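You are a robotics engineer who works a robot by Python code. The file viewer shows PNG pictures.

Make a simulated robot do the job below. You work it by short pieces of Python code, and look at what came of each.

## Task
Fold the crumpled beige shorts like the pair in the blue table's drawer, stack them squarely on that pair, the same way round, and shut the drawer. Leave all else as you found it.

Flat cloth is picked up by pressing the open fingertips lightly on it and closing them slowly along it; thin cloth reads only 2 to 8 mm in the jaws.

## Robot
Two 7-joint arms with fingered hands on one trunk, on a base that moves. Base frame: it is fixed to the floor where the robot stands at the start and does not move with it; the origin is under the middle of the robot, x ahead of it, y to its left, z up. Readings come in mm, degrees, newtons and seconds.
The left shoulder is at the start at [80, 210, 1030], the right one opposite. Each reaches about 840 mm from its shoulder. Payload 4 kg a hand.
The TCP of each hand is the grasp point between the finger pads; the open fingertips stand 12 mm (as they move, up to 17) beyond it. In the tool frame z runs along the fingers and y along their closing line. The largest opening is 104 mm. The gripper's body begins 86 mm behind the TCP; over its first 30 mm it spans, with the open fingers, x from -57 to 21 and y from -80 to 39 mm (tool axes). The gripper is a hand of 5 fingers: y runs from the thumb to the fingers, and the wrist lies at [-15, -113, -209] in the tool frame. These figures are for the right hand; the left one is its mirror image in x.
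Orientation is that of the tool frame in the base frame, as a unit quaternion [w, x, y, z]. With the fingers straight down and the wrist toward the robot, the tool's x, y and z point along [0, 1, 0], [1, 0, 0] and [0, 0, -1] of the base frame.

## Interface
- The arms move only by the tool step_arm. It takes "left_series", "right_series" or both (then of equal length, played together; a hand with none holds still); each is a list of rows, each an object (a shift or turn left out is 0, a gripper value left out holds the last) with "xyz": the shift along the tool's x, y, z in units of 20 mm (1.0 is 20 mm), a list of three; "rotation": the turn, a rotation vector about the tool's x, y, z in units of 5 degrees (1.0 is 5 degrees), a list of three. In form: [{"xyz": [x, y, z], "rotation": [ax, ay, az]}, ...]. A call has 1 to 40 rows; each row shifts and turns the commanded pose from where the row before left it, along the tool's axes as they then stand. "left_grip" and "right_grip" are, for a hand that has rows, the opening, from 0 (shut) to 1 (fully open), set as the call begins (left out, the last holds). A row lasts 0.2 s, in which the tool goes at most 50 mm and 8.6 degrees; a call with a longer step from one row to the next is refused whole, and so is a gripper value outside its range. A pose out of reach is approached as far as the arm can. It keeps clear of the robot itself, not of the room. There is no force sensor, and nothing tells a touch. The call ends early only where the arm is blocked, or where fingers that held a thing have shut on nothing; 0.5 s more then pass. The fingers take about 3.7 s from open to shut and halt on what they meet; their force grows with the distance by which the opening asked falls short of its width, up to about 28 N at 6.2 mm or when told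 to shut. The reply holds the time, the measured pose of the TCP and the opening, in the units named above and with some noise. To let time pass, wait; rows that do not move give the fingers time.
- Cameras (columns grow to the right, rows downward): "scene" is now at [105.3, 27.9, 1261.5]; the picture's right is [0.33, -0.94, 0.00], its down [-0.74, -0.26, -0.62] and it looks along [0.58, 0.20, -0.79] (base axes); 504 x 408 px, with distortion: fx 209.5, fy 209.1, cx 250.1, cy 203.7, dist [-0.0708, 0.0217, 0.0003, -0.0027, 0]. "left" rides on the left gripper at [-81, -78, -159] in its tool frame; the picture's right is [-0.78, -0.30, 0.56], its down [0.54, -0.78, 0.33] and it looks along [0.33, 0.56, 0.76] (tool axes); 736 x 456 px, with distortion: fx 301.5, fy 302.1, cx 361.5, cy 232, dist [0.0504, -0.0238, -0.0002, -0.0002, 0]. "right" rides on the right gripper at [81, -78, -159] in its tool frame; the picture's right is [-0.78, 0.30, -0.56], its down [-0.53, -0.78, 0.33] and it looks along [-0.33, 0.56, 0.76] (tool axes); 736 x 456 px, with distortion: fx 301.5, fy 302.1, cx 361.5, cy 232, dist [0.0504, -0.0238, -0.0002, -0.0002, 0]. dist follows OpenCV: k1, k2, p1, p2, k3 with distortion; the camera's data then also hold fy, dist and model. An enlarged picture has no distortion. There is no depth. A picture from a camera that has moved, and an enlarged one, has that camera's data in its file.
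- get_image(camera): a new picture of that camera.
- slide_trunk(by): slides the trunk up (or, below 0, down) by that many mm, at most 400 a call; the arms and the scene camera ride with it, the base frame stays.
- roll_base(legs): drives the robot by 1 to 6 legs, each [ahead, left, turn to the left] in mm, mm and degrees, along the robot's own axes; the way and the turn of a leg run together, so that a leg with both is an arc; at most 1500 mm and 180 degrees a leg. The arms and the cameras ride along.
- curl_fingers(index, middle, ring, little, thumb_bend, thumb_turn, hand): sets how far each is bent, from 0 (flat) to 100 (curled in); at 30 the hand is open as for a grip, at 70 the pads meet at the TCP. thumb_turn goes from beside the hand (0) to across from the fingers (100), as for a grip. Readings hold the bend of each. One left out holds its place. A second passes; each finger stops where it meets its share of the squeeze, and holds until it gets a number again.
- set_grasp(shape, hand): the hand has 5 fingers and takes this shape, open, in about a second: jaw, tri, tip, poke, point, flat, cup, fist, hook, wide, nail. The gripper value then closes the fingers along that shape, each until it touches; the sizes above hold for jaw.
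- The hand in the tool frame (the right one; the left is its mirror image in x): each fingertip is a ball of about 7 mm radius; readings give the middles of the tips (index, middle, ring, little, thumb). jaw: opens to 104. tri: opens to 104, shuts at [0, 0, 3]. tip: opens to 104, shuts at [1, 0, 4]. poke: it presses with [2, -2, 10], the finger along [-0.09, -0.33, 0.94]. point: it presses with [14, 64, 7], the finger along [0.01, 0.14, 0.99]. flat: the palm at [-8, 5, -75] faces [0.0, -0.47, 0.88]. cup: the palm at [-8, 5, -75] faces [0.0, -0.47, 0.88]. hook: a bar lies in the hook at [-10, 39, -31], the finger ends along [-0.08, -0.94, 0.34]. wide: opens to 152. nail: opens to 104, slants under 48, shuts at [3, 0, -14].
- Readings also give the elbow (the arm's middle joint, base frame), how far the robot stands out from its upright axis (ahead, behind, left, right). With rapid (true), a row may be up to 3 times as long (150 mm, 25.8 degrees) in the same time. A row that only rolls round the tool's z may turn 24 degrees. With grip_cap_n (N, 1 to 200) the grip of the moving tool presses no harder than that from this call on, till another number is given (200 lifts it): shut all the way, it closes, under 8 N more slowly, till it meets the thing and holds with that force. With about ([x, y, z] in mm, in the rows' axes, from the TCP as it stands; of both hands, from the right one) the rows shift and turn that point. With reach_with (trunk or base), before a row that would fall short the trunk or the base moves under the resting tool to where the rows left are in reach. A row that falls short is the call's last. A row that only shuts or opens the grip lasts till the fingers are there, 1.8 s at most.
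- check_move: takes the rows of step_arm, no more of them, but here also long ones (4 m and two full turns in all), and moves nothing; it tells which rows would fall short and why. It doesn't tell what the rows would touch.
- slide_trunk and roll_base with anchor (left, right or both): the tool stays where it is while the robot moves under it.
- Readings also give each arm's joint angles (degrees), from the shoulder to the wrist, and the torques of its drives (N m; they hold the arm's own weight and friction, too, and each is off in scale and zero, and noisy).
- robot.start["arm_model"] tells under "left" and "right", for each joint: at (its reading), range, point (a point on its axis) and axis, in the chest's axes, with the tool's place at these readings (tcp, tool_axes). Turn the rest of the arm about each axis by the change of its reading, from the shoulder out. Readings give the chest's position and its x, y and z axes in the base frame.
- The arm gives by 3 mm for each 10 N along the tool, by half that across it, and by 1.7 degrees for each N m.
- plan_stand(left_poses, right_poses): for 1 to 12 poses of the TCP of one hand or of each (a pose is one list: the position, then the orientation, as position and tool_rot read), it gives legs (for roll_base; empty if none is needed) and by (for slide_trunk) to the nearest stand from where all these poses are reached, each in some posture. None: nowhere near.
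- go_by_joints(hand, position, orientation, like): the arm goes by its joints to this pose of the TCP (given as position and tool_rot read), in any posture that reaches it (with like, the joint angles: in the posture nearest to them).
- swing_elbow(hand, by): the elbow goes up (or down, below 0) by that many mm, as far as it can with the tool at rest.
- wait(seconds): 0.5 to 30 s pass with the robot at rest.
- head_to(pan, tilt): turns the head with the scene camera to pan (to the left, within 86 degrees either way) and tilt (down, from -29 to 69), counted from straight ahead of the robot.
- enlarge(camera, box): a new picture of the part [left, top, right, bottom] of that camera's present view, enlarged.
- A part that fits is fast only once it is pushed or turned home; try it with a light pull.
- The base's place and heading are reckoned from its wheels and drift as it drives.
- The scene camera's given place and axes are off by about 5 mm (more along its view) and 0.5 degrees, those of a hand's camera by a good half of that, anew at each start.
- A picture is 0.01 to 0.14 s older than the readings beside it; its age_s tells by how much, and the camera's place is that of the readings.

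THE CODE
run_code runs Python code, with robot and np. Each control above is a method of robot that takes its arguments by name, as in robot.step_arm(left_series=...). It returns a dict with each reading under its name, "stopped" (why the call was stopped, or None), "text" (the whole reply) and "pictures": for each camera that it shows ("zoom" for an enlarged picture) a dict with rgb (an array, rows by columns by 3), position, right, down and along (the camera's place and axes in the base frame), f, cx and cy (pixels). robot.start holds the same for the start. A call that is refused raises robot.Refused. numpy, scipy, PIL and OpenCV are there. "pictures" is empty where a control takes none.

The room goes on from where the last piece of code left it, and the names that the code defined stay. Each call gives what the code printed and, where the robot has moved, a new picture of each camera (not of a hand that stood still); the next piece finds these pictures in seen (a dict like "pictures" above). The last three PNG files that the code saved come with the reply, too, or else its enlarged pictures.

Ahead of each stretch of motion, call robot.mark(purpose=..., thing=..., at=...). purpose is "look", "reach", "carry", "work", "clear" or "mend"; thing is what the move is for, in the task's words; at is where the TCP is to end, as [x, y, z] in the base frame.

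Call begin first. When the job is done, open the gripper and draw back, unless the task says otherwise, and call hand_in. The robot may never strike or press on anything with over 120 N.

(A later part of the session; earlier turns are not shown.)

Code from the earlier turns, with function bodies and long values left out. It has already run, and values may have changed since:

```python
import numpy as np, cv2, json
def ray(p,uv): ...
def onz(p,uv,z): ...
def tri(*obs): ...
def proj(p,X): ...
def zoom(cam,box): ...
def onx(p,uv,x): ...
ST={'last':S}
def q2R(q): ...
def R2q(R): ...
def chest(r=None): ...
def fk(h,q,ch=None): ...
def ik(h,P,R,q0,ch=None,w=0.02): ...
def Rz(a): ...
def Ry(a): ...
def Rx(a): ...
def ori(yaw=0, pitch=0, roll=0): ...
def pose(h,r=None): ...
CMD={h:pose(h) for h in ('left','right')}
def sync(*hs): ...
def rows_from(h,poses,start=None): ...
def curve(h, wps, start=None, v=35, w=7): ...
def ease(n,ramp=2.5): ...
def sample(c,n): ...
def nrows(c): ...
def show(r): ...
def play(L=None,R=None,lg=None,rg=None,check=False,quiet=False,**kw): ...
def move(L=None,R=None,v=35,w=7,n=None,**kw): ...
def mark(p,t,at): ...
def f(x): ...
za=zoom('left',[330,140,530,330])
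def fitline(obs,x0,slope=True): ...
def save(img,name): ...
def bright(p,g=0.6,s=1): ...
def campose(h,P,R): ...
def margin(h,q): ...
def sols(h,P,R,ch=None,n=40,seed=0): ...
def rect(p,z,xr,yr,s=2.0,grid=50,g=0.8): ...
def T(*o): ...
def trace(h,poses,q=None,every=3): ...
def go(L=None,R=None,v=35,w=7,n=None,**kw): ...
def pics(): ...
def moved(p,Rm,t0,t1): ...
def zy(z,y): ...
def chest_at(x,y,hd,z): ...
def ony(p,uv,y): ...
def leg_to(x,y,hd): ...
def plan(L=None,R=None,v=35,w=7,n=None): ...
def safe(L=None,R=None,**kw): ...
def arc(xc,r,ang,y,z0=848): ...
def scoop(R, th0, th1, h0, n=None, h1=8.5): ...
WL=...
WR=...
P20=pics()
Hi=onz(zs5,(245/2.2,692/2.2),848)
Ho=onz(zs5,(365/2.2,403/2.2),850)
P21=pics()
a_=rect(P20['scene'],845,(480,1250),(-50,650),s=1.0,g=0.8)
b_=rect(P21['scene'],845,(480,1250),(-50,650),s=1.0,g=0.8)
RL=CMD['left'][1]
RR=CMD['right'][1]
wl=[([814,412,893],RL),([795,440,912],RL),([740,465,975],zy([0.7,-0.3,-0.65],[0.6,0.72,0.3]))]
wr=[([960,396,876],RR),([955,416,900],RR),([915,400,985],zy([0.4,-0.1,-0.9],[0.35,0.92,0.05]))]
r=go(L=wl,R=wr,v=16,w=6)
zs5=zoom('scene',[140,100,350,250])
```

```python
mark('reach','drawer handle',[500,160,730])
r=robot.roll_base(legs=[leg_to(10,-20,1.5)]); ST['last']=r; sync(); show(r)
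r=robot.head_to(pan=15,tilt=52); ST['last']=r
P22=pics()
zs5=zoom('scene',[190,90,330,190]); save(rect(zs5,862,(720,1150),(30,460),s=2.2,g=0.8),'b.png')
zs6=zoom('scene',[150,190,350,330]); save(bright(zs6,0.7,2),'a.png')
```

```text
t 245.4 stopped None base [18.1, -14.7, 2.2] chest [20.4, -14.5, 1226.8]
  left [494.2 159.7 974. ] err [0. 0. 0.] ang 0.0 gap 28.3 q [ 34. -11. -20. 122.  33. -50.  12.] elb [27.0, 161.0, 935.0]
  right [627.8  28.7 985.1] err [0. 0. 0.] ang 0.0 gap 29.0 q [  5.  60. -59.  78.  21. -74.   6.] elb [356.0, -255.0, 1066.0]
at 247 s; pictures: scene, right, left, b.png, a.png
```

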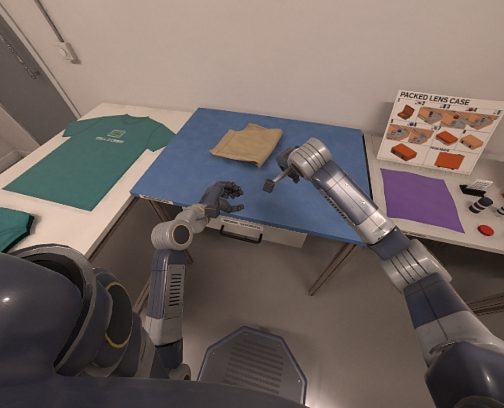

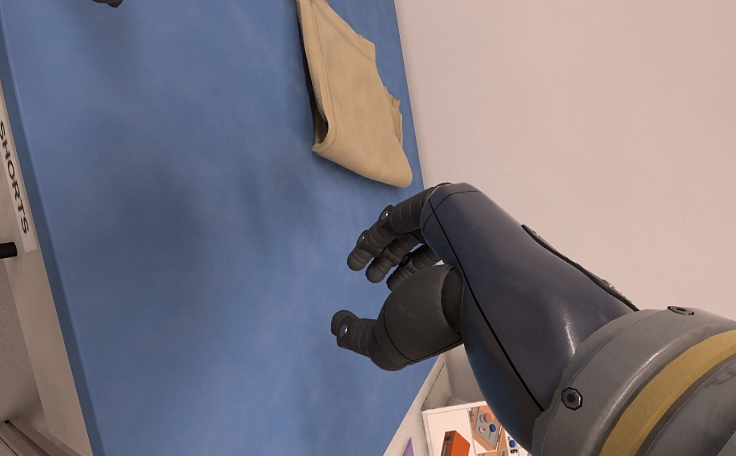

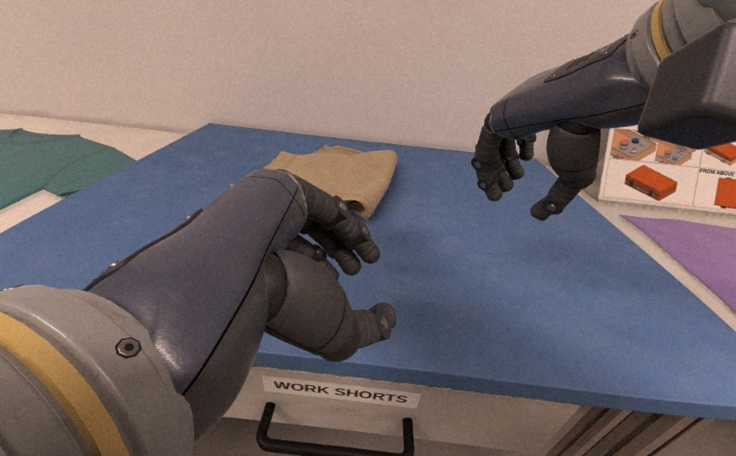

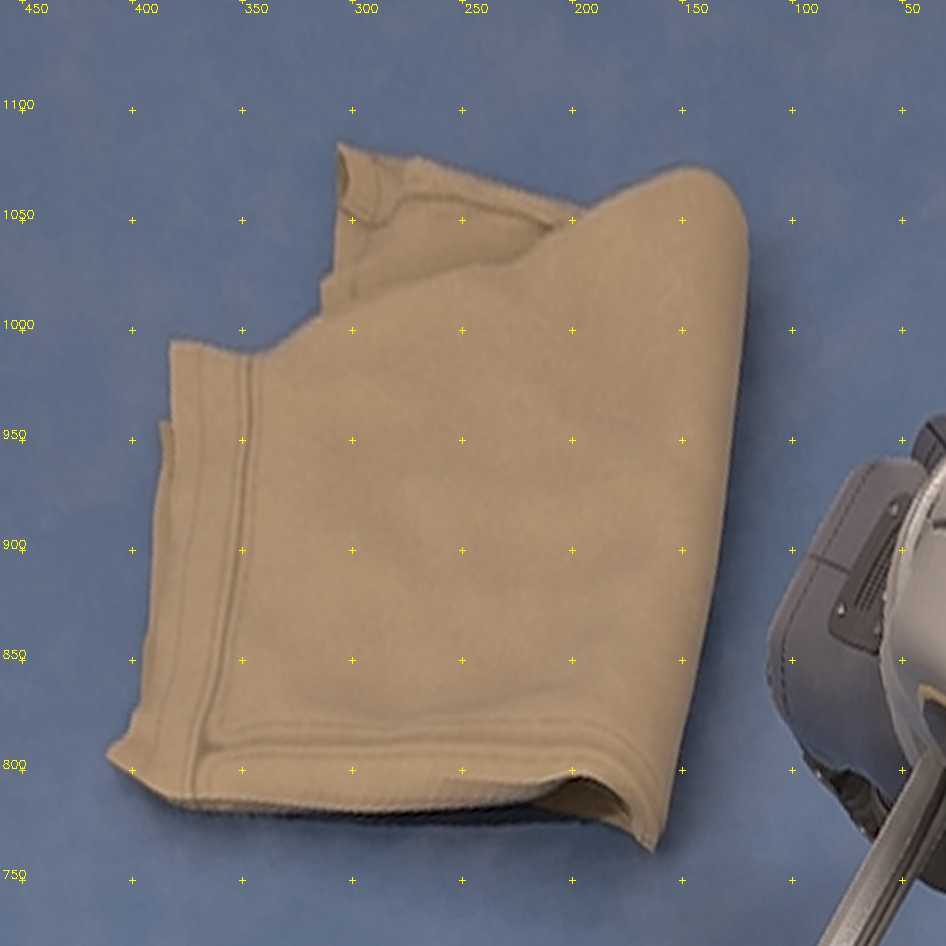

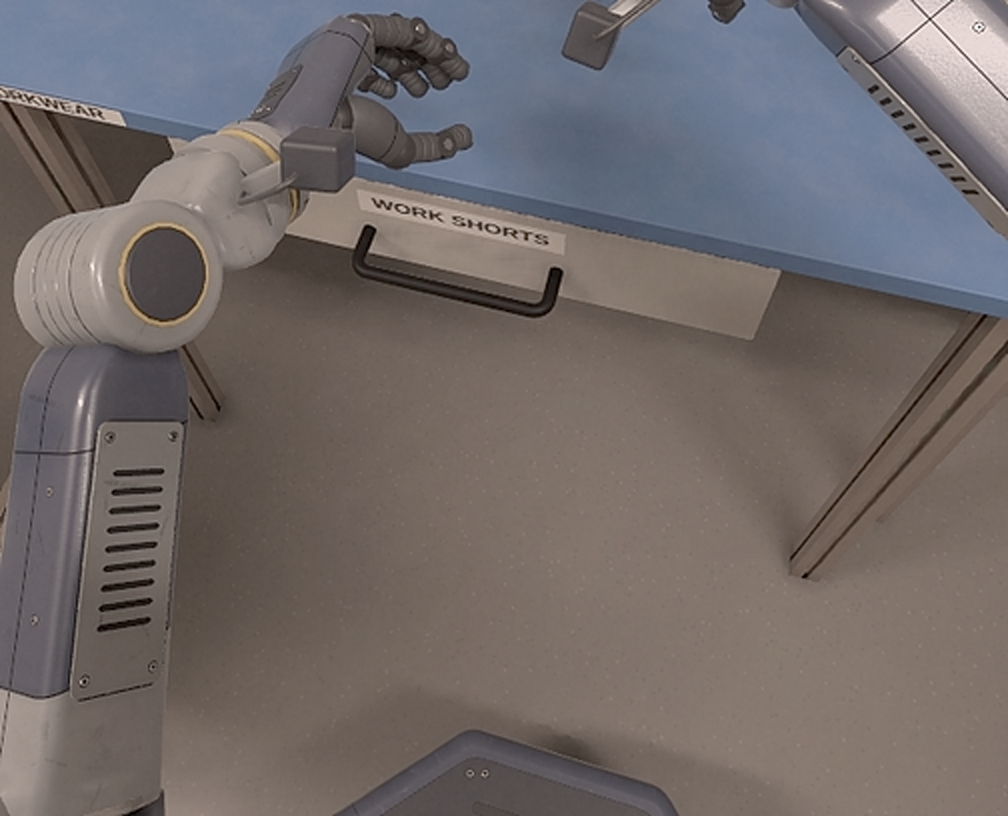

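```python
L_=P22['left']
pts=[onz(L_,uv,734.5) for uv in [(268,405),(408,420),(290,447),(350,451)]]; print(pts)
print([onz(zs6,(u/2,v/2),734.5) for u,v in [(370,229),(556,271),(400,283),(510,305)]])
print('edge',[onz(L_,uv,839) for uv in [(400,374),(700,402)]],[onz(P22['right'],uv,839) for uv in [(5,20),(100,450)]])
bar=np.array([494,155,734.5]); Rh=ori(2,36); G=bar+Rh[:,2]*6; pre=G-Rh[:,2]*32
wl=[([440,165,890],ori(15,40)),([440,158,810],Rh),(pre,Rh)]
a,b=plan(L=wl+[(G,Rh)],v=28); q=trace('left',a,every=4); play(a,None,check=True)
a,b=plan(L=wl+[(G,Rh),(G+[-350,-12,0],Rh)],v=40); play(a,None,check=True)
```

```text
[array([529.8, 255.3, 734.5]), array([538. ,  91.4, 734.5]), array([492.6, 217.4, 734.5]), array([497.9, 154. , 734.5])]
[array([523.5, 244.7, 734.5]), array([530.1,  86.2, 734.5]), array([483.2, 203.1, 734.5]), array([490. , 113.1, 734.5])]
edge [array([526.1, 117. , 839. ]), array([ 546.3, -171.4,  839. ])] [array([528.1, 217.7, 839. ]), array([535.2, -44. , 839. ])]
   [491.6 160.1 973.6] [ 33. -11. -21. 122.  31. -49.  11.] e 0.0 elb [ 26. 159. 936.] wr [ 285.  238. 1065.]
   [453.1 164.5 941.9] [ 32. -29. -28. 126.   3. -29.   4.] e 0.0 elb [-48. 113. 974.] wr [ 238.  178. 1043.]
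   [440.  163.6 867.6] [ 38. -39. -31. 112. -15.  -2.  -5.] e 0.0 elb [ -69.   74. 1004.] wr [222. 137. 960.]
   [467.6 154.8 768.5] [ 22. -23. -20.  91.  -8.   4.  -0.] e 0.0 elb [-35. 149. 959.] wr [252. 162. 871.]
   [497.5 155.1 729.6] [ 31. -16. -28.  78.  -6.   8.  -2.] e 0.0 elb [  3. 152. 943.] wr [282. 163. 832.]
every row is in reach
left fingertips at the last pose, as now bent (base frame): [[517.0, 149.0, 739.0], [517.0, 166.0, 739.0], [514.0, 183.0, 742.0], [508.0, 198.0, 753.0], [482.0, 154.0, 714.0]]
every row is in reach
left fingertips at the last pose, as now bent (base frame): [[167.0, 137.0, 738.0], [167.0, 154.0, 738.0], [164.0, 171.0, 741.0], [158.0, 186.0, 752.0], [132.0, 142.0, 714.0]]
at 247 s; pictures: scene
```

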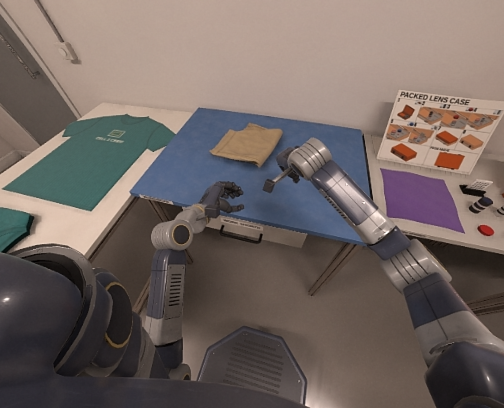

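```python
bar=np.array([495,155,734.5]); G=bar+Rh[:,2]*6; pre=G-Rh[:,2]*32
mark('reach','drawer handle',G)
r=go(L=[([448,163,890],ori(15,40)),([448,157,810],Rh),(pre,Rh)],v=30,lg=0.35)
zb1=zoom('left',[330,140,530,330])
```

```text
t 251.8 stopped None base [18.2, -14.7, 2.2] chest [20.1, -14.3, 1226.4]
  left [479.8 154.4 756.1] err [ 0.1 -0.1  0.6] ang 0.1 gap 36.1 q [ -20.  -18.    4.   87. -101.  -16.  108.] elb [-16.0, 230.0, 947.0]
  right [627.5  29.  985.5] err [-0.3  0.3  0.4] ang 0.2 gap 29.0 q [  5.  60. -59.  78.  21. -74.   6.] elb [356.0, -255.0, 1066.0]
at 252 s; pictures: scene, left, 309_zoom.png
```

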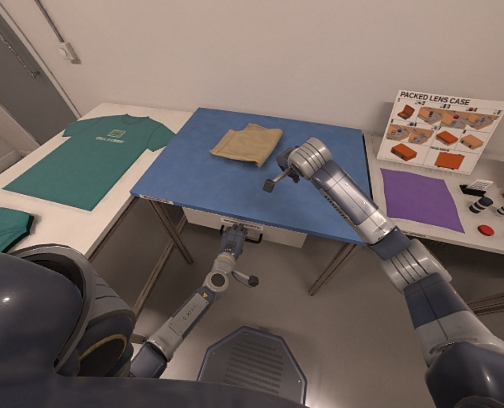

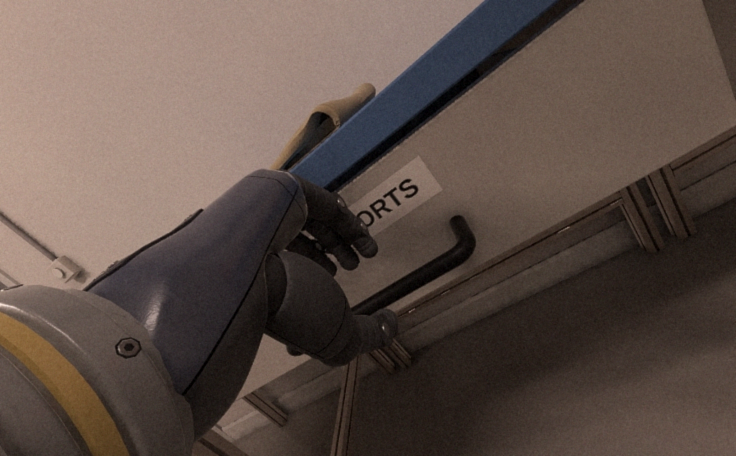

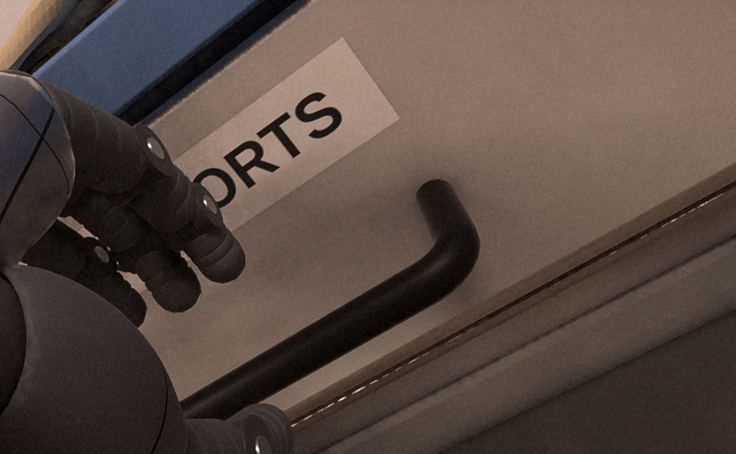

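```python
n1=onz(zb1,(205,402),734.5); n2=onz(zb1,(400,296),734.5); o1=onz(za,(200,392),734.5); o2=onz(za,(400,275),734.5); print(n1,n2,o1,o2)
bx=498+ (n1[0]+(155-n1[1])*(n2[0]-n1[0])/(n2[1]-n1[1])) - (o1[0]+(150-o1[1])*(o2[0]-o1[0])/(o2[1]-o1[1])); print(bx)
bar=np.array([bx,155,734.5]); G=bar+Rh[:,2]*6
mark('reach','drawer handle',G)
r=go(L=[(G,Rh)],v=15,quiet=True)
r=play(L=[(G,Rh)]*5,lg=0,quiet=True); print(r['left_position'],r['left_fingertips'])
dd=np.array([np.cos(np.radians(2.3)),np.sin(np.radians(2.3)),0])
mark('work','drawer',G-dd*270)
r=go(L=[(G-dd*270,Rh)],v=25); print(r['left_joint torques'],r['left_fingertips'])
```

```text
[495.8 176.9 734.5] [495.3 109.2 734.5] [500.4 172.  734.5] [500.3 101.5 734.5]
493.27564484433674
[497.3, 155.3, 727.1] [[-6.4, 3.0, 2.9], [10.3, 0.9, 2.0], [27.9, 2.5, -0.3], [43.4, 7.3, -12.0], [0.3, -7.1, 1.0]]
t 259.2 stopped None base [18.2, -14.7, 2.2] chest [20.4, -14.0, 1226.7]
  left [228.  143.9 727.5] err [ 1.  -0.4 -2.1] ang 0.4 gap 0.0 q [ -32.  -49.  -16.   87. -123.  -56.  138.] elb [-114.0, 321.0, 1045.0]
  right [628.1  29.2 985. ] err [ 0.3  0.5 -0.1] ang 0.0 gap 29.0 q [  5.  60. -59.  78.  21. -74.   6.] elb [356.0, -255.0, 1066.0]
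[-0.82, -5.22, -0.51, 8.89, -1.05, -2.81, 0.39] [[-3.7, 3.2, 4.0], [10.8, 0.2, 3.4], [27.9, 2.5, -0.3], [43.4, 7.3, -12.0], [0.3, -7.0, 2.6]]
at 259 s; pictures: scene, left
```

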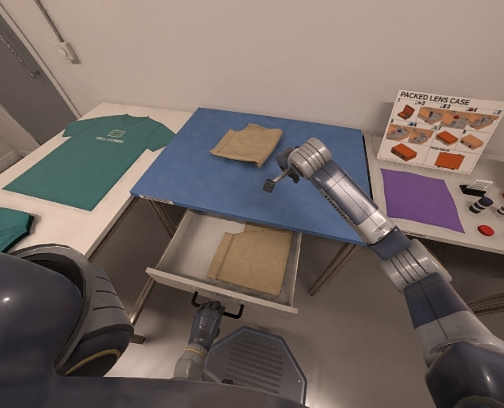

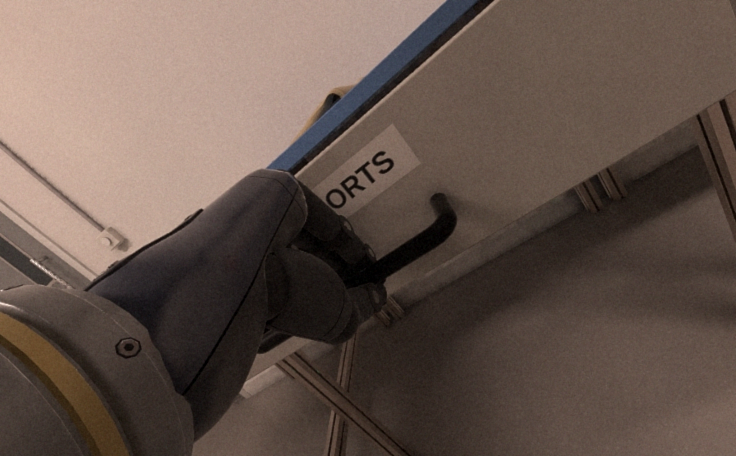

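```python
d=270
mark('work','drawer',G-dd*380)
while d<378:
    d+=12
    rows=[(G-dd*(d-6),Rh),(G-dd*d,Rh)]
    r=safe(L=rows,quiet=True)
    err=(np.array(r['left_position'])-CMD['left'][0])@dd
    print(d,round(err,1),r['left_joint torques'][1],r['left_finger_gap'],r['left_joint angles'][1])
    if err>2.6 or r['left_finger_gap']>2: break
show(r)
```

```text
282 1.0 -5.28 0.0 -50.0
294 1.2 -5.59 0.0 -50.8
306 1.1 -4.94 0.0 -51.5
318 1.6 -5.87 0.0 -52.4
330 1.1 -6.49 0.0 -53.1
342 1.4 -6.42 0.0 -53.7
354 1.2 -6.43 0.0 -54.2
366 1.3 -7.36 0.0 -54.6
378 1.3 -7.54 0.0 -54.2
t 267.1 stopped None base [18.2, -14.7, 2.2] chest [19.6, -14.3, 1227.6]
  left [120.4 139.9 727. ] err [ 1.3 -0.1 -2.6] ang 0.9 gap 0.0 q [ -31.  -54.  -29.   78. -126.  -75.  143.] elb [-125.0, 331.0, 1066.0]
  right [627.7  29.1 985.2] err [-0.1  0.4  0.1] ang 0.2 gap 29.0 q [  5.  60. -59.  78.  21. -74.   6.] elb [356.0, -255.0, 1067.0]
at 267 s; pictures: scene, left
```

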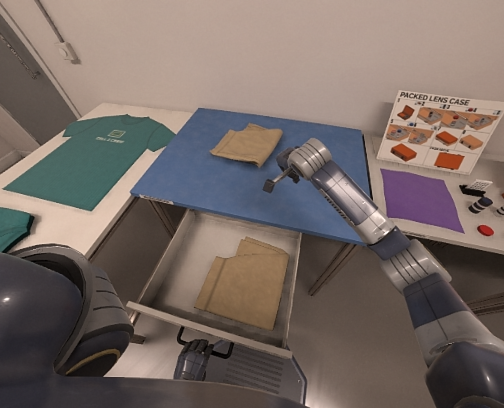

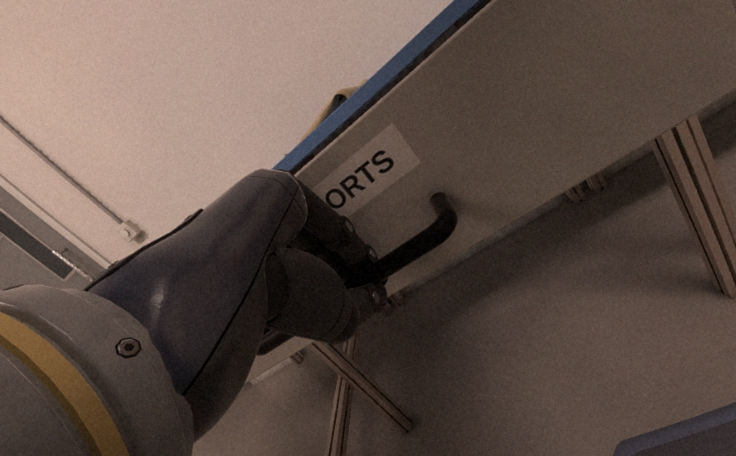

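```python
P23=pics()
zd4=zoom('scene',[120,200,320,365]); save(bright(zd4,0.6,2.2),'a.png')
zd5=zoom('scene',[185,228,300,335])
save(np.hstack([rect(zd5,709,(150,560),(-100,280),s=1.8,g=0.6),rect(zd4,802,(120,530),(-120,430),s=1.8,g=0.6)]),'b.png')
```

```text
at 267 s; pictures: a.png, b.png
```

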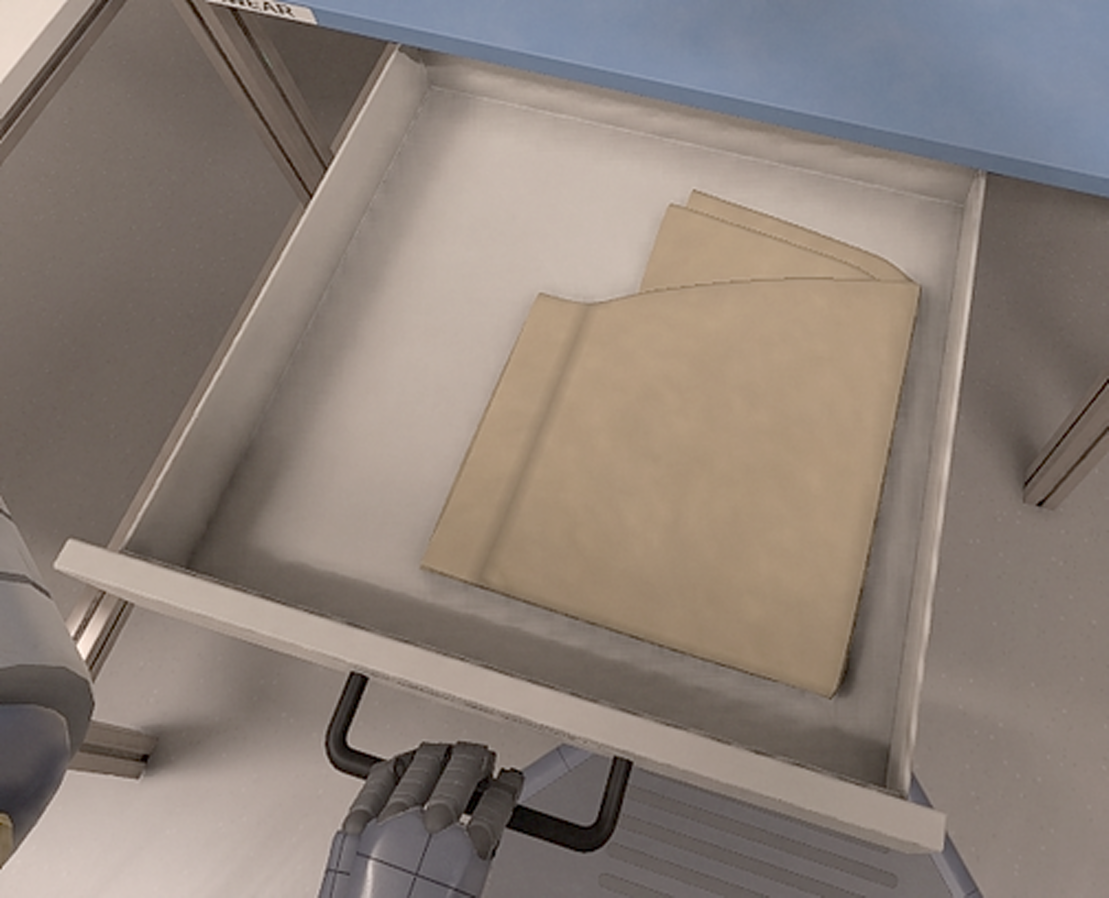

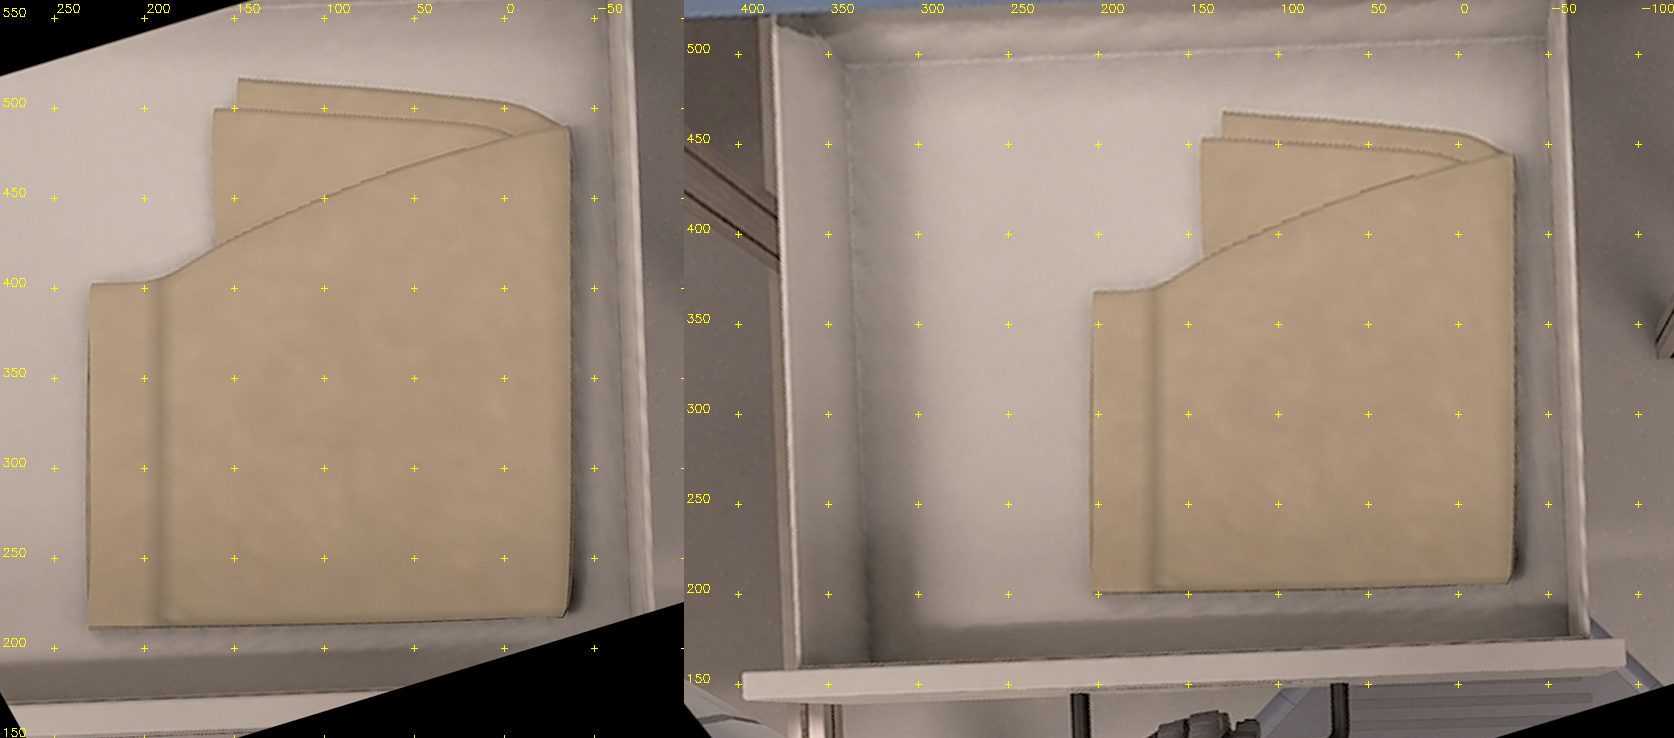

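```python
p,R=CMD['left']
wl=[(p-R[:,2]*38,R),([85,175,830],ori(0,45)),([150,215,900],ori(0,52)),([330,235,935],ori(0,50)),([560,150,945],ori(5,45))]
a,b=plan(L=wl,v=32); trace('left',a,every=3); play(a,None,check=True)
```

```text
[114.9 139.7 734.1] [ -31.  -55.  -30.   79. -126.  -75.  143.] e 0.0 elb [-128.  332. 1072.] wr [-100.  147.  837.]
   [ 87.3 157.2 802.4] [ -37.  -64.  -33.   86. -129.  -86.  142.] e 0.0 elb [-128.  366. 1112.] wr [-136.  169.  885.]
   [111.5 200.1 874.4] [ -61.  -64.  -38.   97. -119. -104.  134.] e 0.0 elb [ -42.  439. 1111.] wr [-121.  215.  927.]
   [190.1 222.9 913.2] [ -83.  -64.  -30.  111. -106. -110.  128.] e 0.0 elb [  59.  472. 1112.] wr [-44. 238. 955.]
   [279.6 233.2 929.9] [-105.  -64.  -14.  119.  -87. -113.  127.] e 14.7 elb [ 159.  466. 1114.] wr [ 42. 233. 965.]
   [370.8 231.9 937.8] [ -29.  -56.   17.  124. -125.  -21.  143.] e 0.0 elb [-142.  311. 1076.] wr [138. 243. 989.]
   [458.4 206.1 942.7] [  11.  -29.   -4.  120. -140.    9.  137.] e 0.0 elb [-68. 162. 975.] wr [ 227.  210. 1001.]
   [539.4 163.2 944.9] [  68.  -25.  -59.  110. -162.   17.  140.] e 0.0 elb [ 27.  73. 961.] wr [ 310.  160. 1011.]
   [560. 150. 945.] [  80.  -30.  -69.  107. -162.   18.  134.] e 0.0 elb [ 51.  45. 972.] wr [ 331.  145. 1013.]
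left hand would fall short: row 13, 14, 15, 16, 17 (row 13: joint 1, 2, 6 at its end (1 is at the shoulder); short by 8.0 mm and 0.0 degrees; another posture of the arm reaches the last pose; with reach_with the robot looks for a place from which the rows are in reach)
left fingertips at the last pose, as now bent (base frame): [[564.0, 146.0, 944.0], [559.0, 161.0, 943.0], [557.0, 177.0, 946.0], [552.0, 193.0, 957.0], [556.0, 150.0, 937.0]]
at 267 s; pictures: scene
```

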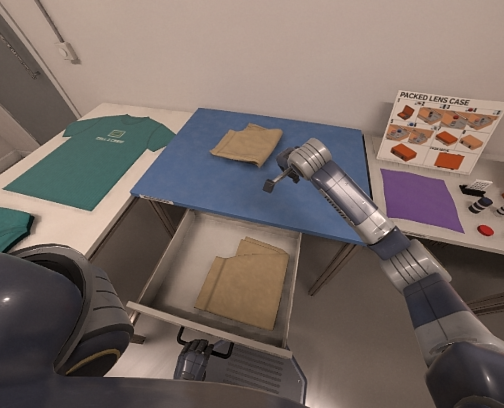

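```python
p,R=CMD['left']
cands={
'low':[(p-R[:,2]*38,R),([85,160,820],ori(0,42)),([160,170,865],ori(0,42)),([330,180,875],ori(0,42)),([450,200,905],ori(0,44)),([560,200,945],ori(5,45))],
'steep':[(p-R[:,2]*38,R),([90,160,815],ori(0,30)),([160,165,850],ori(0,28)),([330,170,860],ori(0,34)),([450,190,900],ori(0,42)),([560,200,945],ori(5,45))],
'out':[(p-R[:,2]*38,R),([85,220,820],ori(-5,40)),([150,300,865],ori(-10,40)),([330,330,880],ori(-10,42)),([450,290,910],ori(-5,44)),([560,220,945],ori(5,45))],
}
for k,w in cands.items():
    a,b=plan(L=w,v=32); print(k); t=robot.check_move(left_series=rows_from('left',a))['text']; print('  ',t.split('\n')[0]); trace('left',a,every=6)
```

```text
low
   every row is in reach
   [114.8 139.6 734.1] [ -31.  -55.  -30.   79. -126.  -75.  143.] e 0.0 elb [-128.  332. 1073.] wr [-100.  147.  837.]
   [145.1 168.8 861.8] [ -57.  -64.  -34.  105. -116.  -90.  128.] e 0.0 elb [ -57.  431. 1112.] wr [-79. 184. 941.]
   [330.5 180.  875. ] [-68. -57.   3. 118. -90. -61. 117.] e 0.0 elb [ -16.  438. 1084.] wr [106. 195. 955.]
   [508.  200.  924.4] [-90. -44.  49. 112. -54. -45.  94.] e 0.0 elb [  67.  415. 1023.] wr [280. 205. 994.]
   [560. 200. 945.] [-103.  -42.   65.  107.  -44.  -47.   86.] e 0.0 elb [ 115.  404. 1012.] wr [ 331.  195. 1013.]
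steep
   every row is in reach
   [114.8 139.7 734. ] [ -31.  -55.  -30.   79. -126.  -75.  143.] e 0.0 elb [-128.  332. 1072.] wr [-100.  147.  837.]
   [157.3 164.9 849.6] [-66. -64. -32. 117. -98. -83. 119.] e 0.0 elb [ -22.  450. 1112.] wr [-41. 180. 981.]
   [339.8 170.7 861.3] [-75. -55.   8. 121. -74. -61. 108.] e 0.0 elb [  14.  443. 1075.] wr [127. 186. 969.]
   [509.7 196.3 923.3] [-94. -46.  50. 112. -52. -48.  94.] e 0.0 elb [  82.  422. 1030.] wr [283. 201. 997.]
   [560. 200. 945.] [-105.  -44.   64.  107.  -44.  -48.   89.] e 0.0 elb [ 123.  411. 1020.] wr [ 331.  195. 1013.]
out
   left hand would fall short: row 9, 10, 11, 12, 13, 14, 15, 16, 17, 18, 19, 20 (row 9: joint 2, 6 at its end (1 is at the shoulder); short by 15.0 mm and 1.0 degrees; another posture of the arm reaches the last pose; with reach_with the robot looks for a place from which the rows are in reach)
   [115.1 139.7 734.5] [ -31.  -56.  -30.   79. -126.  -75.  143.] e 0.0 elb [-128.  332. 1073.] wr [-100.  147.  837.]
   [ 96.6 252.1 839.1] [ -78.  -64.  -41.   94. -104. -109.  141.] e 0.0 elb [  39.  468. 1110.] wr [-122.  293.  926.]
   [257.7 324.8 874.2] [-105.  -64.  -25.   95.  -83. -113.  153.] e 67.0 elb [ 162.  465. 1113.] wr [  6. 340. 889.]
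   [436.4 296.2 906.1] [ -55.  -54.   45.  111. -127.  -10.  165.] e 0.0 elb [ -72.  387. 1062.] wr [212. 333. 979.]
   [560. 220. 945.] [  68.  -11.  -57.  107. -162.   21.  153.] e 0.0 elb [ 51. 138. 936.] wr [ 331.  215. 1013.]
at 267 s; pictures: scene
```

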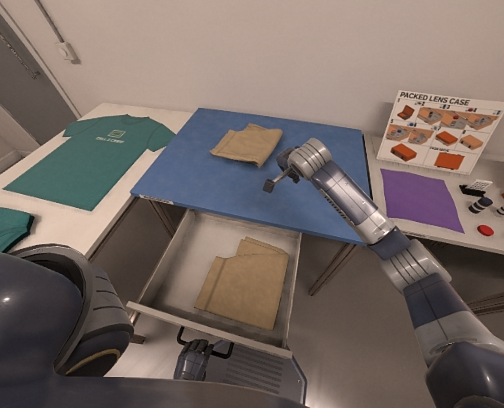

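```python
Pe,Re=np.array([570,150,975.]),ori(0,42)
for q in sols('left',Pe,Re,n=30): print(q.round(0),fk('left',q)[2][3].round(0),round(margin('left',q)))
a,b=plan(L=cands['low'][:3]+[([300,180,885],ori(0,42))],v=32); qs=trace('left',a,every=100)
qe,e=ik('left',Pe,Re,[70,35,-70,110,20,-40,0]); print(qe,e)
for t in np.linspace(0,1,11):
    pp,RR_,pts=fk('left',qs+(qe-qs)*t); print('   ',pp.round(0),'elb',pts[3].round(0),'wr',pts[5].round(0),'cam',(pp+RR_@[-81,-78,-159]).round(0))
```

```text
[-90.   6.  85. 110.  -7. -32.   1.] [ 72. 164. 930.] 17
[-88.  28.  98. 110.  12. -33. -40.] [ 81.  54. 963.] 19
[ -82.   45.  106.  110. -156.   38.  111.] [ 110.  -19. 1019.] 8
[-75.   2.  68. 110. -11. -32.   9.] [ 74. 189. 928.] 32
[ -70.   70.  118.  110.   30.  -51. -103.] [ 182.  -74. 1134.] 29
[ -60.   85.  128.  110.   28.  -59. -122.] [ 237.  -66. 1213.] 19
[-49.   1.  41. 110. -12. -33.  11.] [ 75. 195. 928.] 37
[ -44.  100.  145.  110. -158.   69.   35.] [ 301.   -7. 1297.] 2
[-42.   1.  33. 110. -12. -33.  11.] [ 75. 196. 928.] 37
[-12.   1.   3. 110. -13. -33.  12.] [ 75. 199. 928.] 37
[ 13.   1. -22. 110. -13. -33.  13.] [ 75. 201. 928.] 37
[ 19.   1. -28. 110. -13. -33.  13.] [ 75. 201. 928.] 37
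[  39.   89. -132.  110.  162.   73.  -53.] [ 309.  403. 1235.] 2
[  61.   52. -109.  110.  -29.  -55.   84.] [ 184.  418. 1048.] 37
[  63.   47. -107.  110.  -30.  -53.   79.] [ 170.  408. 1029.] 37
[ 72.  22. -96. 110. -26. -40.  47.] [104. 310. 950.] 35
[  72.    7.  -86.  110.  162.   35. -156.] [ 81. 236. 930.] 2
[ 105.  -60.  -67.  110. -151.   45.   90.] [ 150.  -61. 1084.] 2
   [114.7 139.6 734.2] [ -31.  -55.  -30.   79. -126.  -75.  143.] e 0.0 elb [-128.  332. 1073.] wr [-100.  147.  837.]
   [300. 180. 885.] [-69. -61.  -4. 120. -94. -68. 119.] e 0.0 elb [ -16.  447. 1101.] wr [ 76. 195. 965.]
[ 62.7   2.6 -73.3 110.4 -14.8 -33.5  16.6] 0.016356718728552523
    [300. 180. 885.] elb [ -16.  447. 1101.] wr [ 76. 195. 965.] cam [136.  99. 951.]
    [275. 164. 844.] elb [ -58.  405. 1071.] wr [ 69. 155. 964.] cam [137.  66. 940.]
    [264. 128. 818.] elb [ -85.  355. 1043.] wr [ 78. 114. 968.] cam [149.  29. 940.]
    [273.  84. 810.] elb [ -96.  302. 1017.] wr [102.  80. 976.] cam [172.  -6. 949.]
    [304.  45. 817.] elb [-89. 253. 994.] wr [137.  56. 988.] cam [206. -33. 967.]
    [350.  18. 837.] elb [-69. 212. 974.] wr [ 179.   44. 1001.] cam [246. -47. 988.]
    [404.  10. 865.] elb [-39. 184. 957.] wr [ 222.   46. 1015.] cam [ 287.  -47. 1010.]
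    [459.  22. 898.] elb [ -4. 170. 944.] wr [ 263.   61. 1029.] cam [ 326.  -34. 1028.]
    [507.  52. 929.] elb [ 31. 171. 935.] wr [ 299.   87. 1041.] cam [ 359.  -10. 1040.]
    [545.  95. 956.] elb [ 59. 186. 929.] wr [ 327.  123. 1050.] cam [ 387.   25. 1045.]
    [570. 150. 975.] elb [ 77. 212. 928.] wr [ 346.  165. 1055.] cam [ 406.   69. 1041.]
at 267 s; pictures: none, as the robot has not moved
```

```python
p,R=CMD['left']
wl=cands['low'][:4]+[([470,170,930],ori(0,44)),([600,130,1015],ori(0,45))]
wr=[([640,-70,1015],ori(2,42))]
a,b=plan(L=wl,R=wr,v=32)
t=robot.check_move(left_series=rows_from('left',a),right_series=rows_from('right',b))['text']; print(t.split('\n')[0])
if t.startswith('every'):
    mark('clear','drawer handle',wl[-1][0])
    r=play(L=[(p,R)]*3,lg=0.36,quiet=True); print(r['left_finger_gap'])
    r=safe(a,b,rg=0.6)
```

```text
left hand would fall short: row 22 (row 22: joint 1 at its end (1 is at the shoulder); short by 17.0 mm and 0.0 degrees; another posture of the arm reaches the last pose; with reach_with the robot looks for a place from which the rows are in reach)
at 267 s; pictures: scene
```

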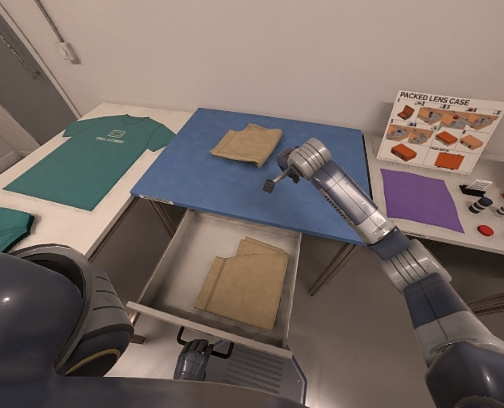

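```python
wl=cands['low'][:4]+[([480,190,950],ori(0,44))]
a,b=plan(L=wl,R=wr,v=32)
t=robot.check_move(left_series=rows_from('left',a),right_series=rows_from('right',b))['text']; print(t.split('\n')[0])
assert t.startswith('every')
mark('clear','drawer handle',wl[-1][0])
r=play(L=[(p,R)]*3,lg=0.36,quiet=True); print(r['left_finger_gap'])
r=safe(a,b,rg=0.6)
qs=np.array(r['left_joint angles']); Pe,Re=np.array([600,130,1015.]),ori(0,45)
for like in ([60,25,-80,105,-20,-40,40],[20,5,-30,105,-15,-35,15]):
    qe,e=ik('left',Pe,Re,like); print(qe,e)
    for t in np.linspace(0,1,7):
        pp,RR_,pts=fk('left',qs+(qe-qs)*t); print('   ',pp.round(0),'elb',pts[3].round(0),'wr',pts[5].round(0),'cam',(pp+RR_@[-81,-78,-159]).round(0))
```

```text
every row is in reach
38.0
t 274.1 stopped None base [18.2, -14.7, 2.2] chest [19.9, -14.0, 1226.4]
  left [479.6 191.1 949. ] err [-0.4  1.1 -1. ] ang 0.3 gap 39.1 q [-87. -50.  45. 121. -51. -47.  92.] elb [56.0, 434.0, 1044.0]
  right [ 639.8  -70.6 1015. ] err [-0.2 -0.6  0. ] ang 0.3 gap 60.5 q [ 21.  28. -54.  99. -28. -53.  48.] elb [224.0, -280.0, 957.0]
[ 49.3  24.7 -75.8 108.2 -25.4 -44.9  46.9] 0.00401115751419067
    [478. 189. 950.] elb [  57.  433. 1044.] wr [ 251.  205. 1022.] cam [ 311.  109. 1011.]
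    [420. 160. 865.] elb [  -7.  367. 1000.] wr [217. 168. 990.] cam [286.  77. 979.]
    [414.  87. 855.] elb [-21. 288. 963.] wr [222. 114. 993.] cam [293.  25. 994.]
    [460.  32. 903.] elb [ 12. 227. 938.] wr [ 260.   78. 1023.] cam [ 329.  -11. 1040.]
    [523.  23. 971.] elb [ 73. 207. 927.] wr [ 307.   73. 1059.] cam [ 371.  -18. 1085.]
    [ 573.   57. 1018.] elb [130. 237. 931.] wr [ 347.   97. 1084.] cam [ 407.    1. 1102.]
    [ 600.  130. 1015.] elb [152. 303. 952.] wr [ 372.  145. 1083.] cam [ 432.   49. 1072.]
[ 15.3  10.5 -30.7 108.2 -20.  -38.3  23.2] 0.0036877345004085156
    [478. 189. 950.] elb [  57.  433. 1044.] wr [ 251.  205. 1022.] cam [ 311.  109. 1011.]
    [439. 183. 880.] elb [   5.  383. 1007.] wr [231. 185. 996.] cam [296.  94. 977.]
    [426. 145. 851.] elb [-18. 321. 976.] wr [231. 153. 988.] cam [297.  62. 971.]
    [448. 104. 861.] elb [ -9. 262. 951.] wr [254. 124. 998.] cam [319.  31. 987.]
    [496.  82. 901.] elb [ 25. 219. 934.] wr [ 292.  111. 1021.] cam [ 355.   16. 1017.]
    [552.  92. 957.] elb [ 74. 203. 927.] wr [ 334.  118. 1051.] cam [ 395.   22. 1049.]
    [ 600.  130. 1015.] elb [124. 218. 929.] wr [ 372.  145. 1083.] cam [ 432.   49. 1072.]
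at 274 s; pictures: scene, right, left
```

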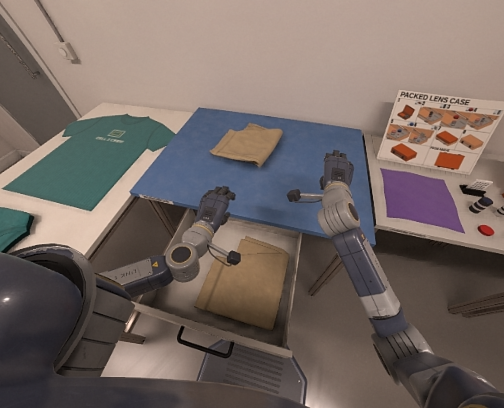

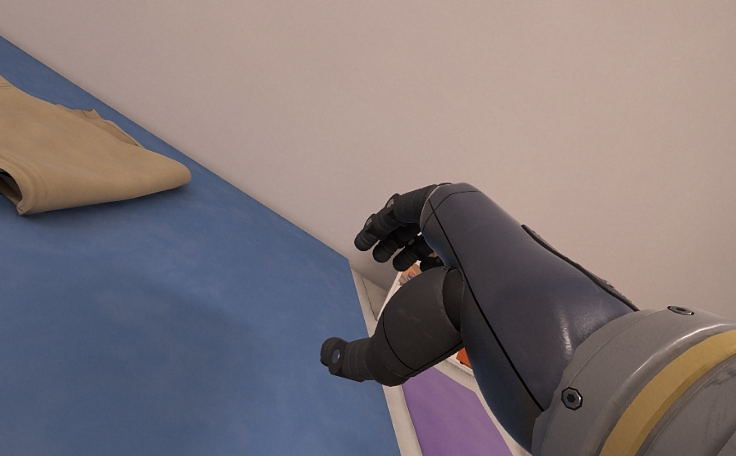

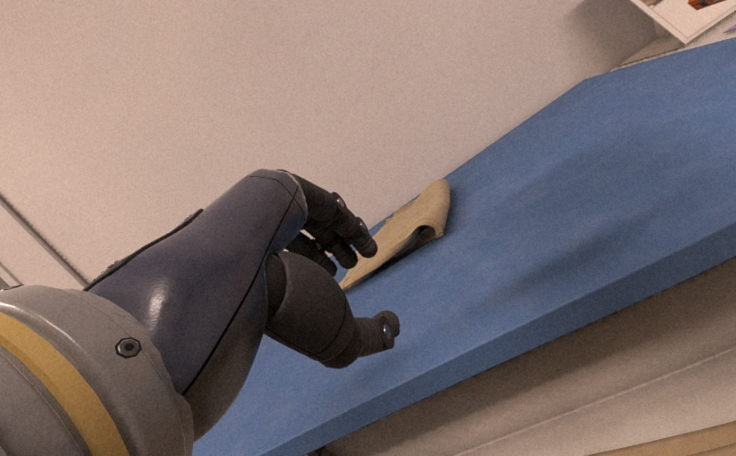

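```python
mark('reach','folded beige shorts',[800,190,860])
r=go(R=[([655,-100,1015],ori(24,38))],v=25,quiet=True)
Pe,Re=np.array([610,160,1015.]),ori(-22,40)
qe,e=ik('left',Pe,Re,[55,30,-60,100,10,-45,10]); print(qe,e)
ok=True
for t in np.linspace(0,1,13):
    pp,RR_,pts=fk('left',qs+(qe-qs)*t)
    if pp[0]>470 and pp[2]<885: ok=False
    if t*12%2==0: print('   ',pp.round(0),'elb',pts[3].round(0),'cam',(pp+RR_@[-81,-78,-159]).round(0))
assert ok
r=robot.go_by_joints(hand='left',position=[float(x) for x in Pe],orientation=R2q(Re),like=[float(x) for x in qe]); CMD['left']=(Pe,Re); show(r)
```

```text
[ 60.4  36.  -70.6 101.7  42.  -33.9  -5.2] 0.012758015175354484
    [478. 189. 950.] elb [  57.  433. 1045.] cam [ 311.  109. 1011.]
    [413. 149. 843.] elb [ -9. 357. 994.] cam [289.  76. 974.]
    [415.  53. 840.] elb [-13. 269. 955.] cam [305.  23. 997.]
    [477.  -8. 910.] elb [ 38. 212. 932.] cam [ 348.   -1. 1055.]
    [548.  -4. 993.] elb [110. 212. 927.] cam [ 389.   14. 1105.]
    [ 596.   54. 1037.] elb [160. 270. 944.] cam [ 419.   62. 1117.]
    [ 610.  160. 1015.] elb [154. 357. 981.] cam [ 429.  146. 1087.]
t 282.4 stopped None base [18.2, -14.7, 2.2] chest [20.6, -14.3, 1227.1]
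  left [ 610.2  160.4 1015.2] err [0.2 0.4 0.2] ang 0.4 gap 39.1 q [ 65.  62. -95. 102.  16. -20.  47.] elb [177.0, 449.0, 1087.0]
  right [ 654.6 -100.  1015. ] err [-0.4  0.   0. ] ang 0.3 gap 60.5 q [ 45.  42. -68.  96.  24. -35.  16.] elb [235.0, -369.0, 1000.0]
at 282 s; pictures: scene, right, left
```

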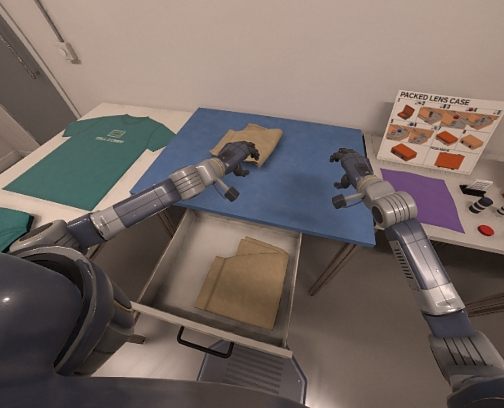

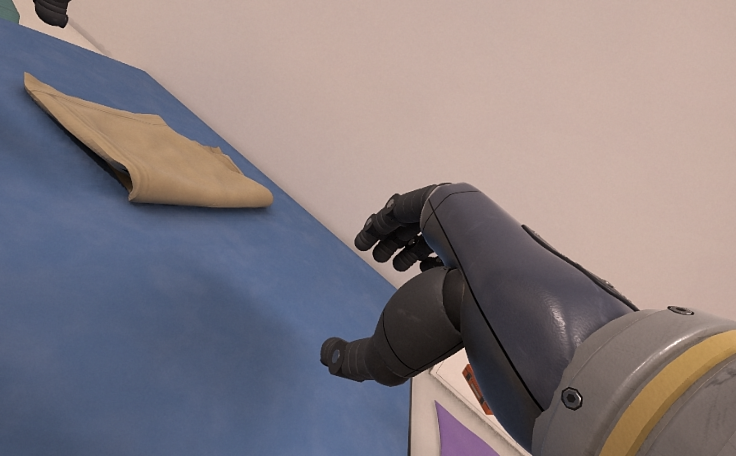

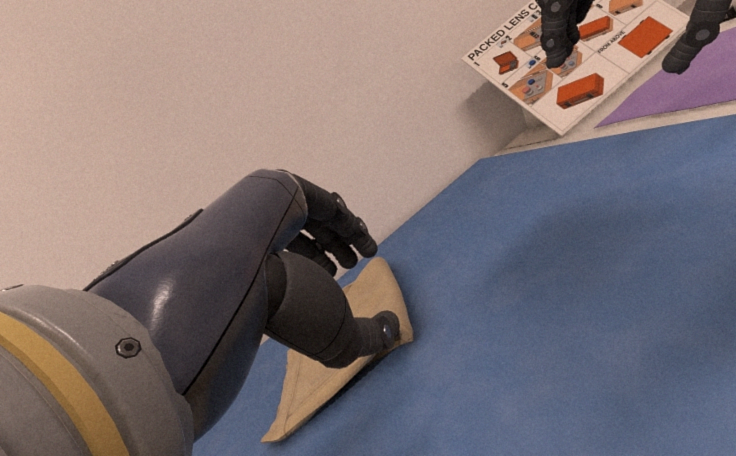

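```python
mark('reach','folded beige shorts',[800,190,860])
r=robot.roll_base(legs=[leg_to(40,222,2)]); ST['last']=r; print(r['stopped'])
r=robot.slide_trunk(by=-100); ST['last']=r; sync(); show(r)
r=robot.head_to(pan=0,tilt=45); ST['last']=r
P24=pics()
zs5=zoom('scene',[190,110,320,200]); save(bright(zs5,0.6,2.2),'a.png')
```

```text
None
t 286.6 stopped None base [37.1, 225.8, 1.8] chest [41.9, 223.7, 1127.4]
  left [631.  400.  915.8] err [0. 0. 0.] ang 0.0 gap 39.1 q [ 65.  62. -95. 102.  16. -21.  47.] elb [198.0, 688.0, 989.0]
  right [675.9 139.4 915.8] err [0. 0. 0.] ang 0.0 gap 60.5 q [ 45.  42. -68.  96.  24. -35.  16.] elb [257.0, -131.0, 900.0]
at 288 s; pictures: scene, right, left, a.png
```

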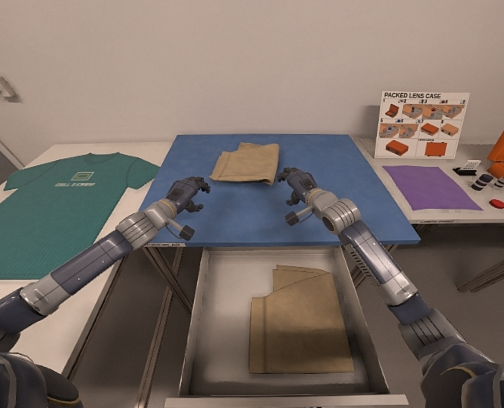

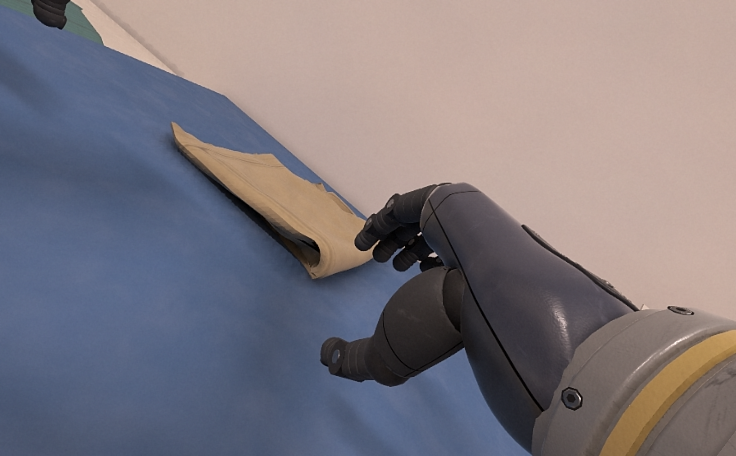

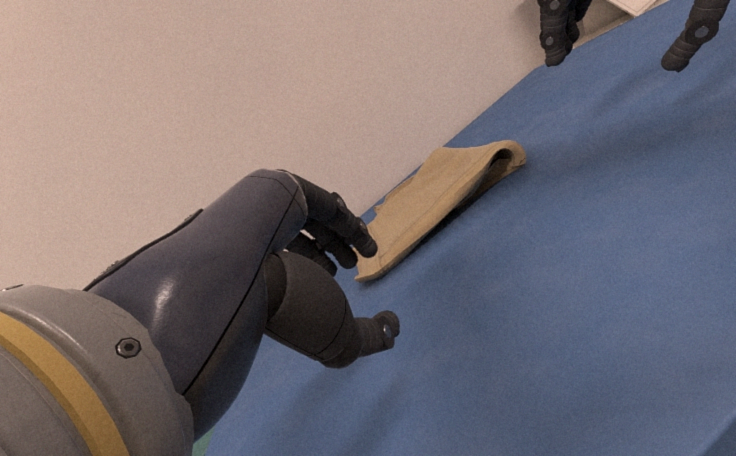

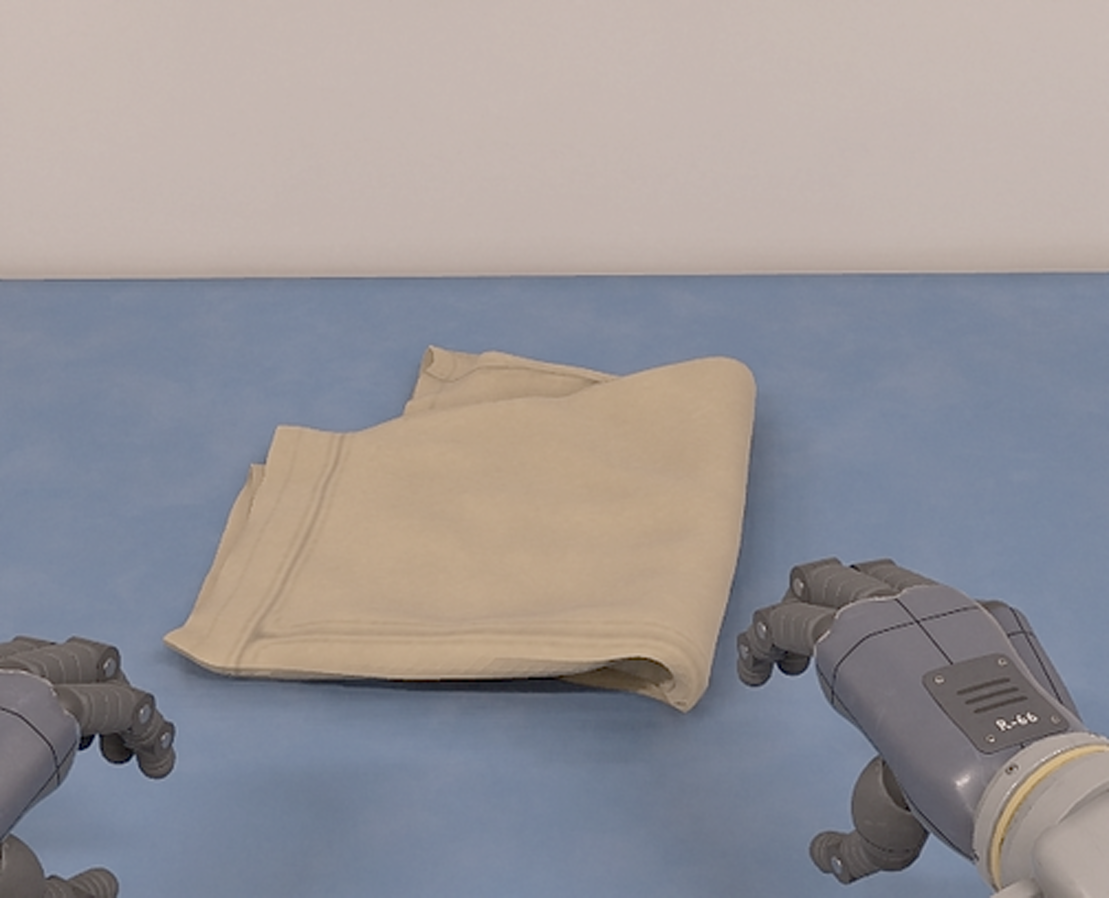

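```python
zl8=zoom('left',[340,120,540,300]); save(bright(zl8,0.5,1.8),'a.png')
zr8=zoom('right',[155,110,365,295]); save(bright(zr8,0.5,1.8),'b.png')
zr9=zoom('right',[260,210,340,290]); save(bright(zr9,0.45,1.6),'c.png')
```

```text
at 288 s; pictures: a.png, b.png, c.png
```

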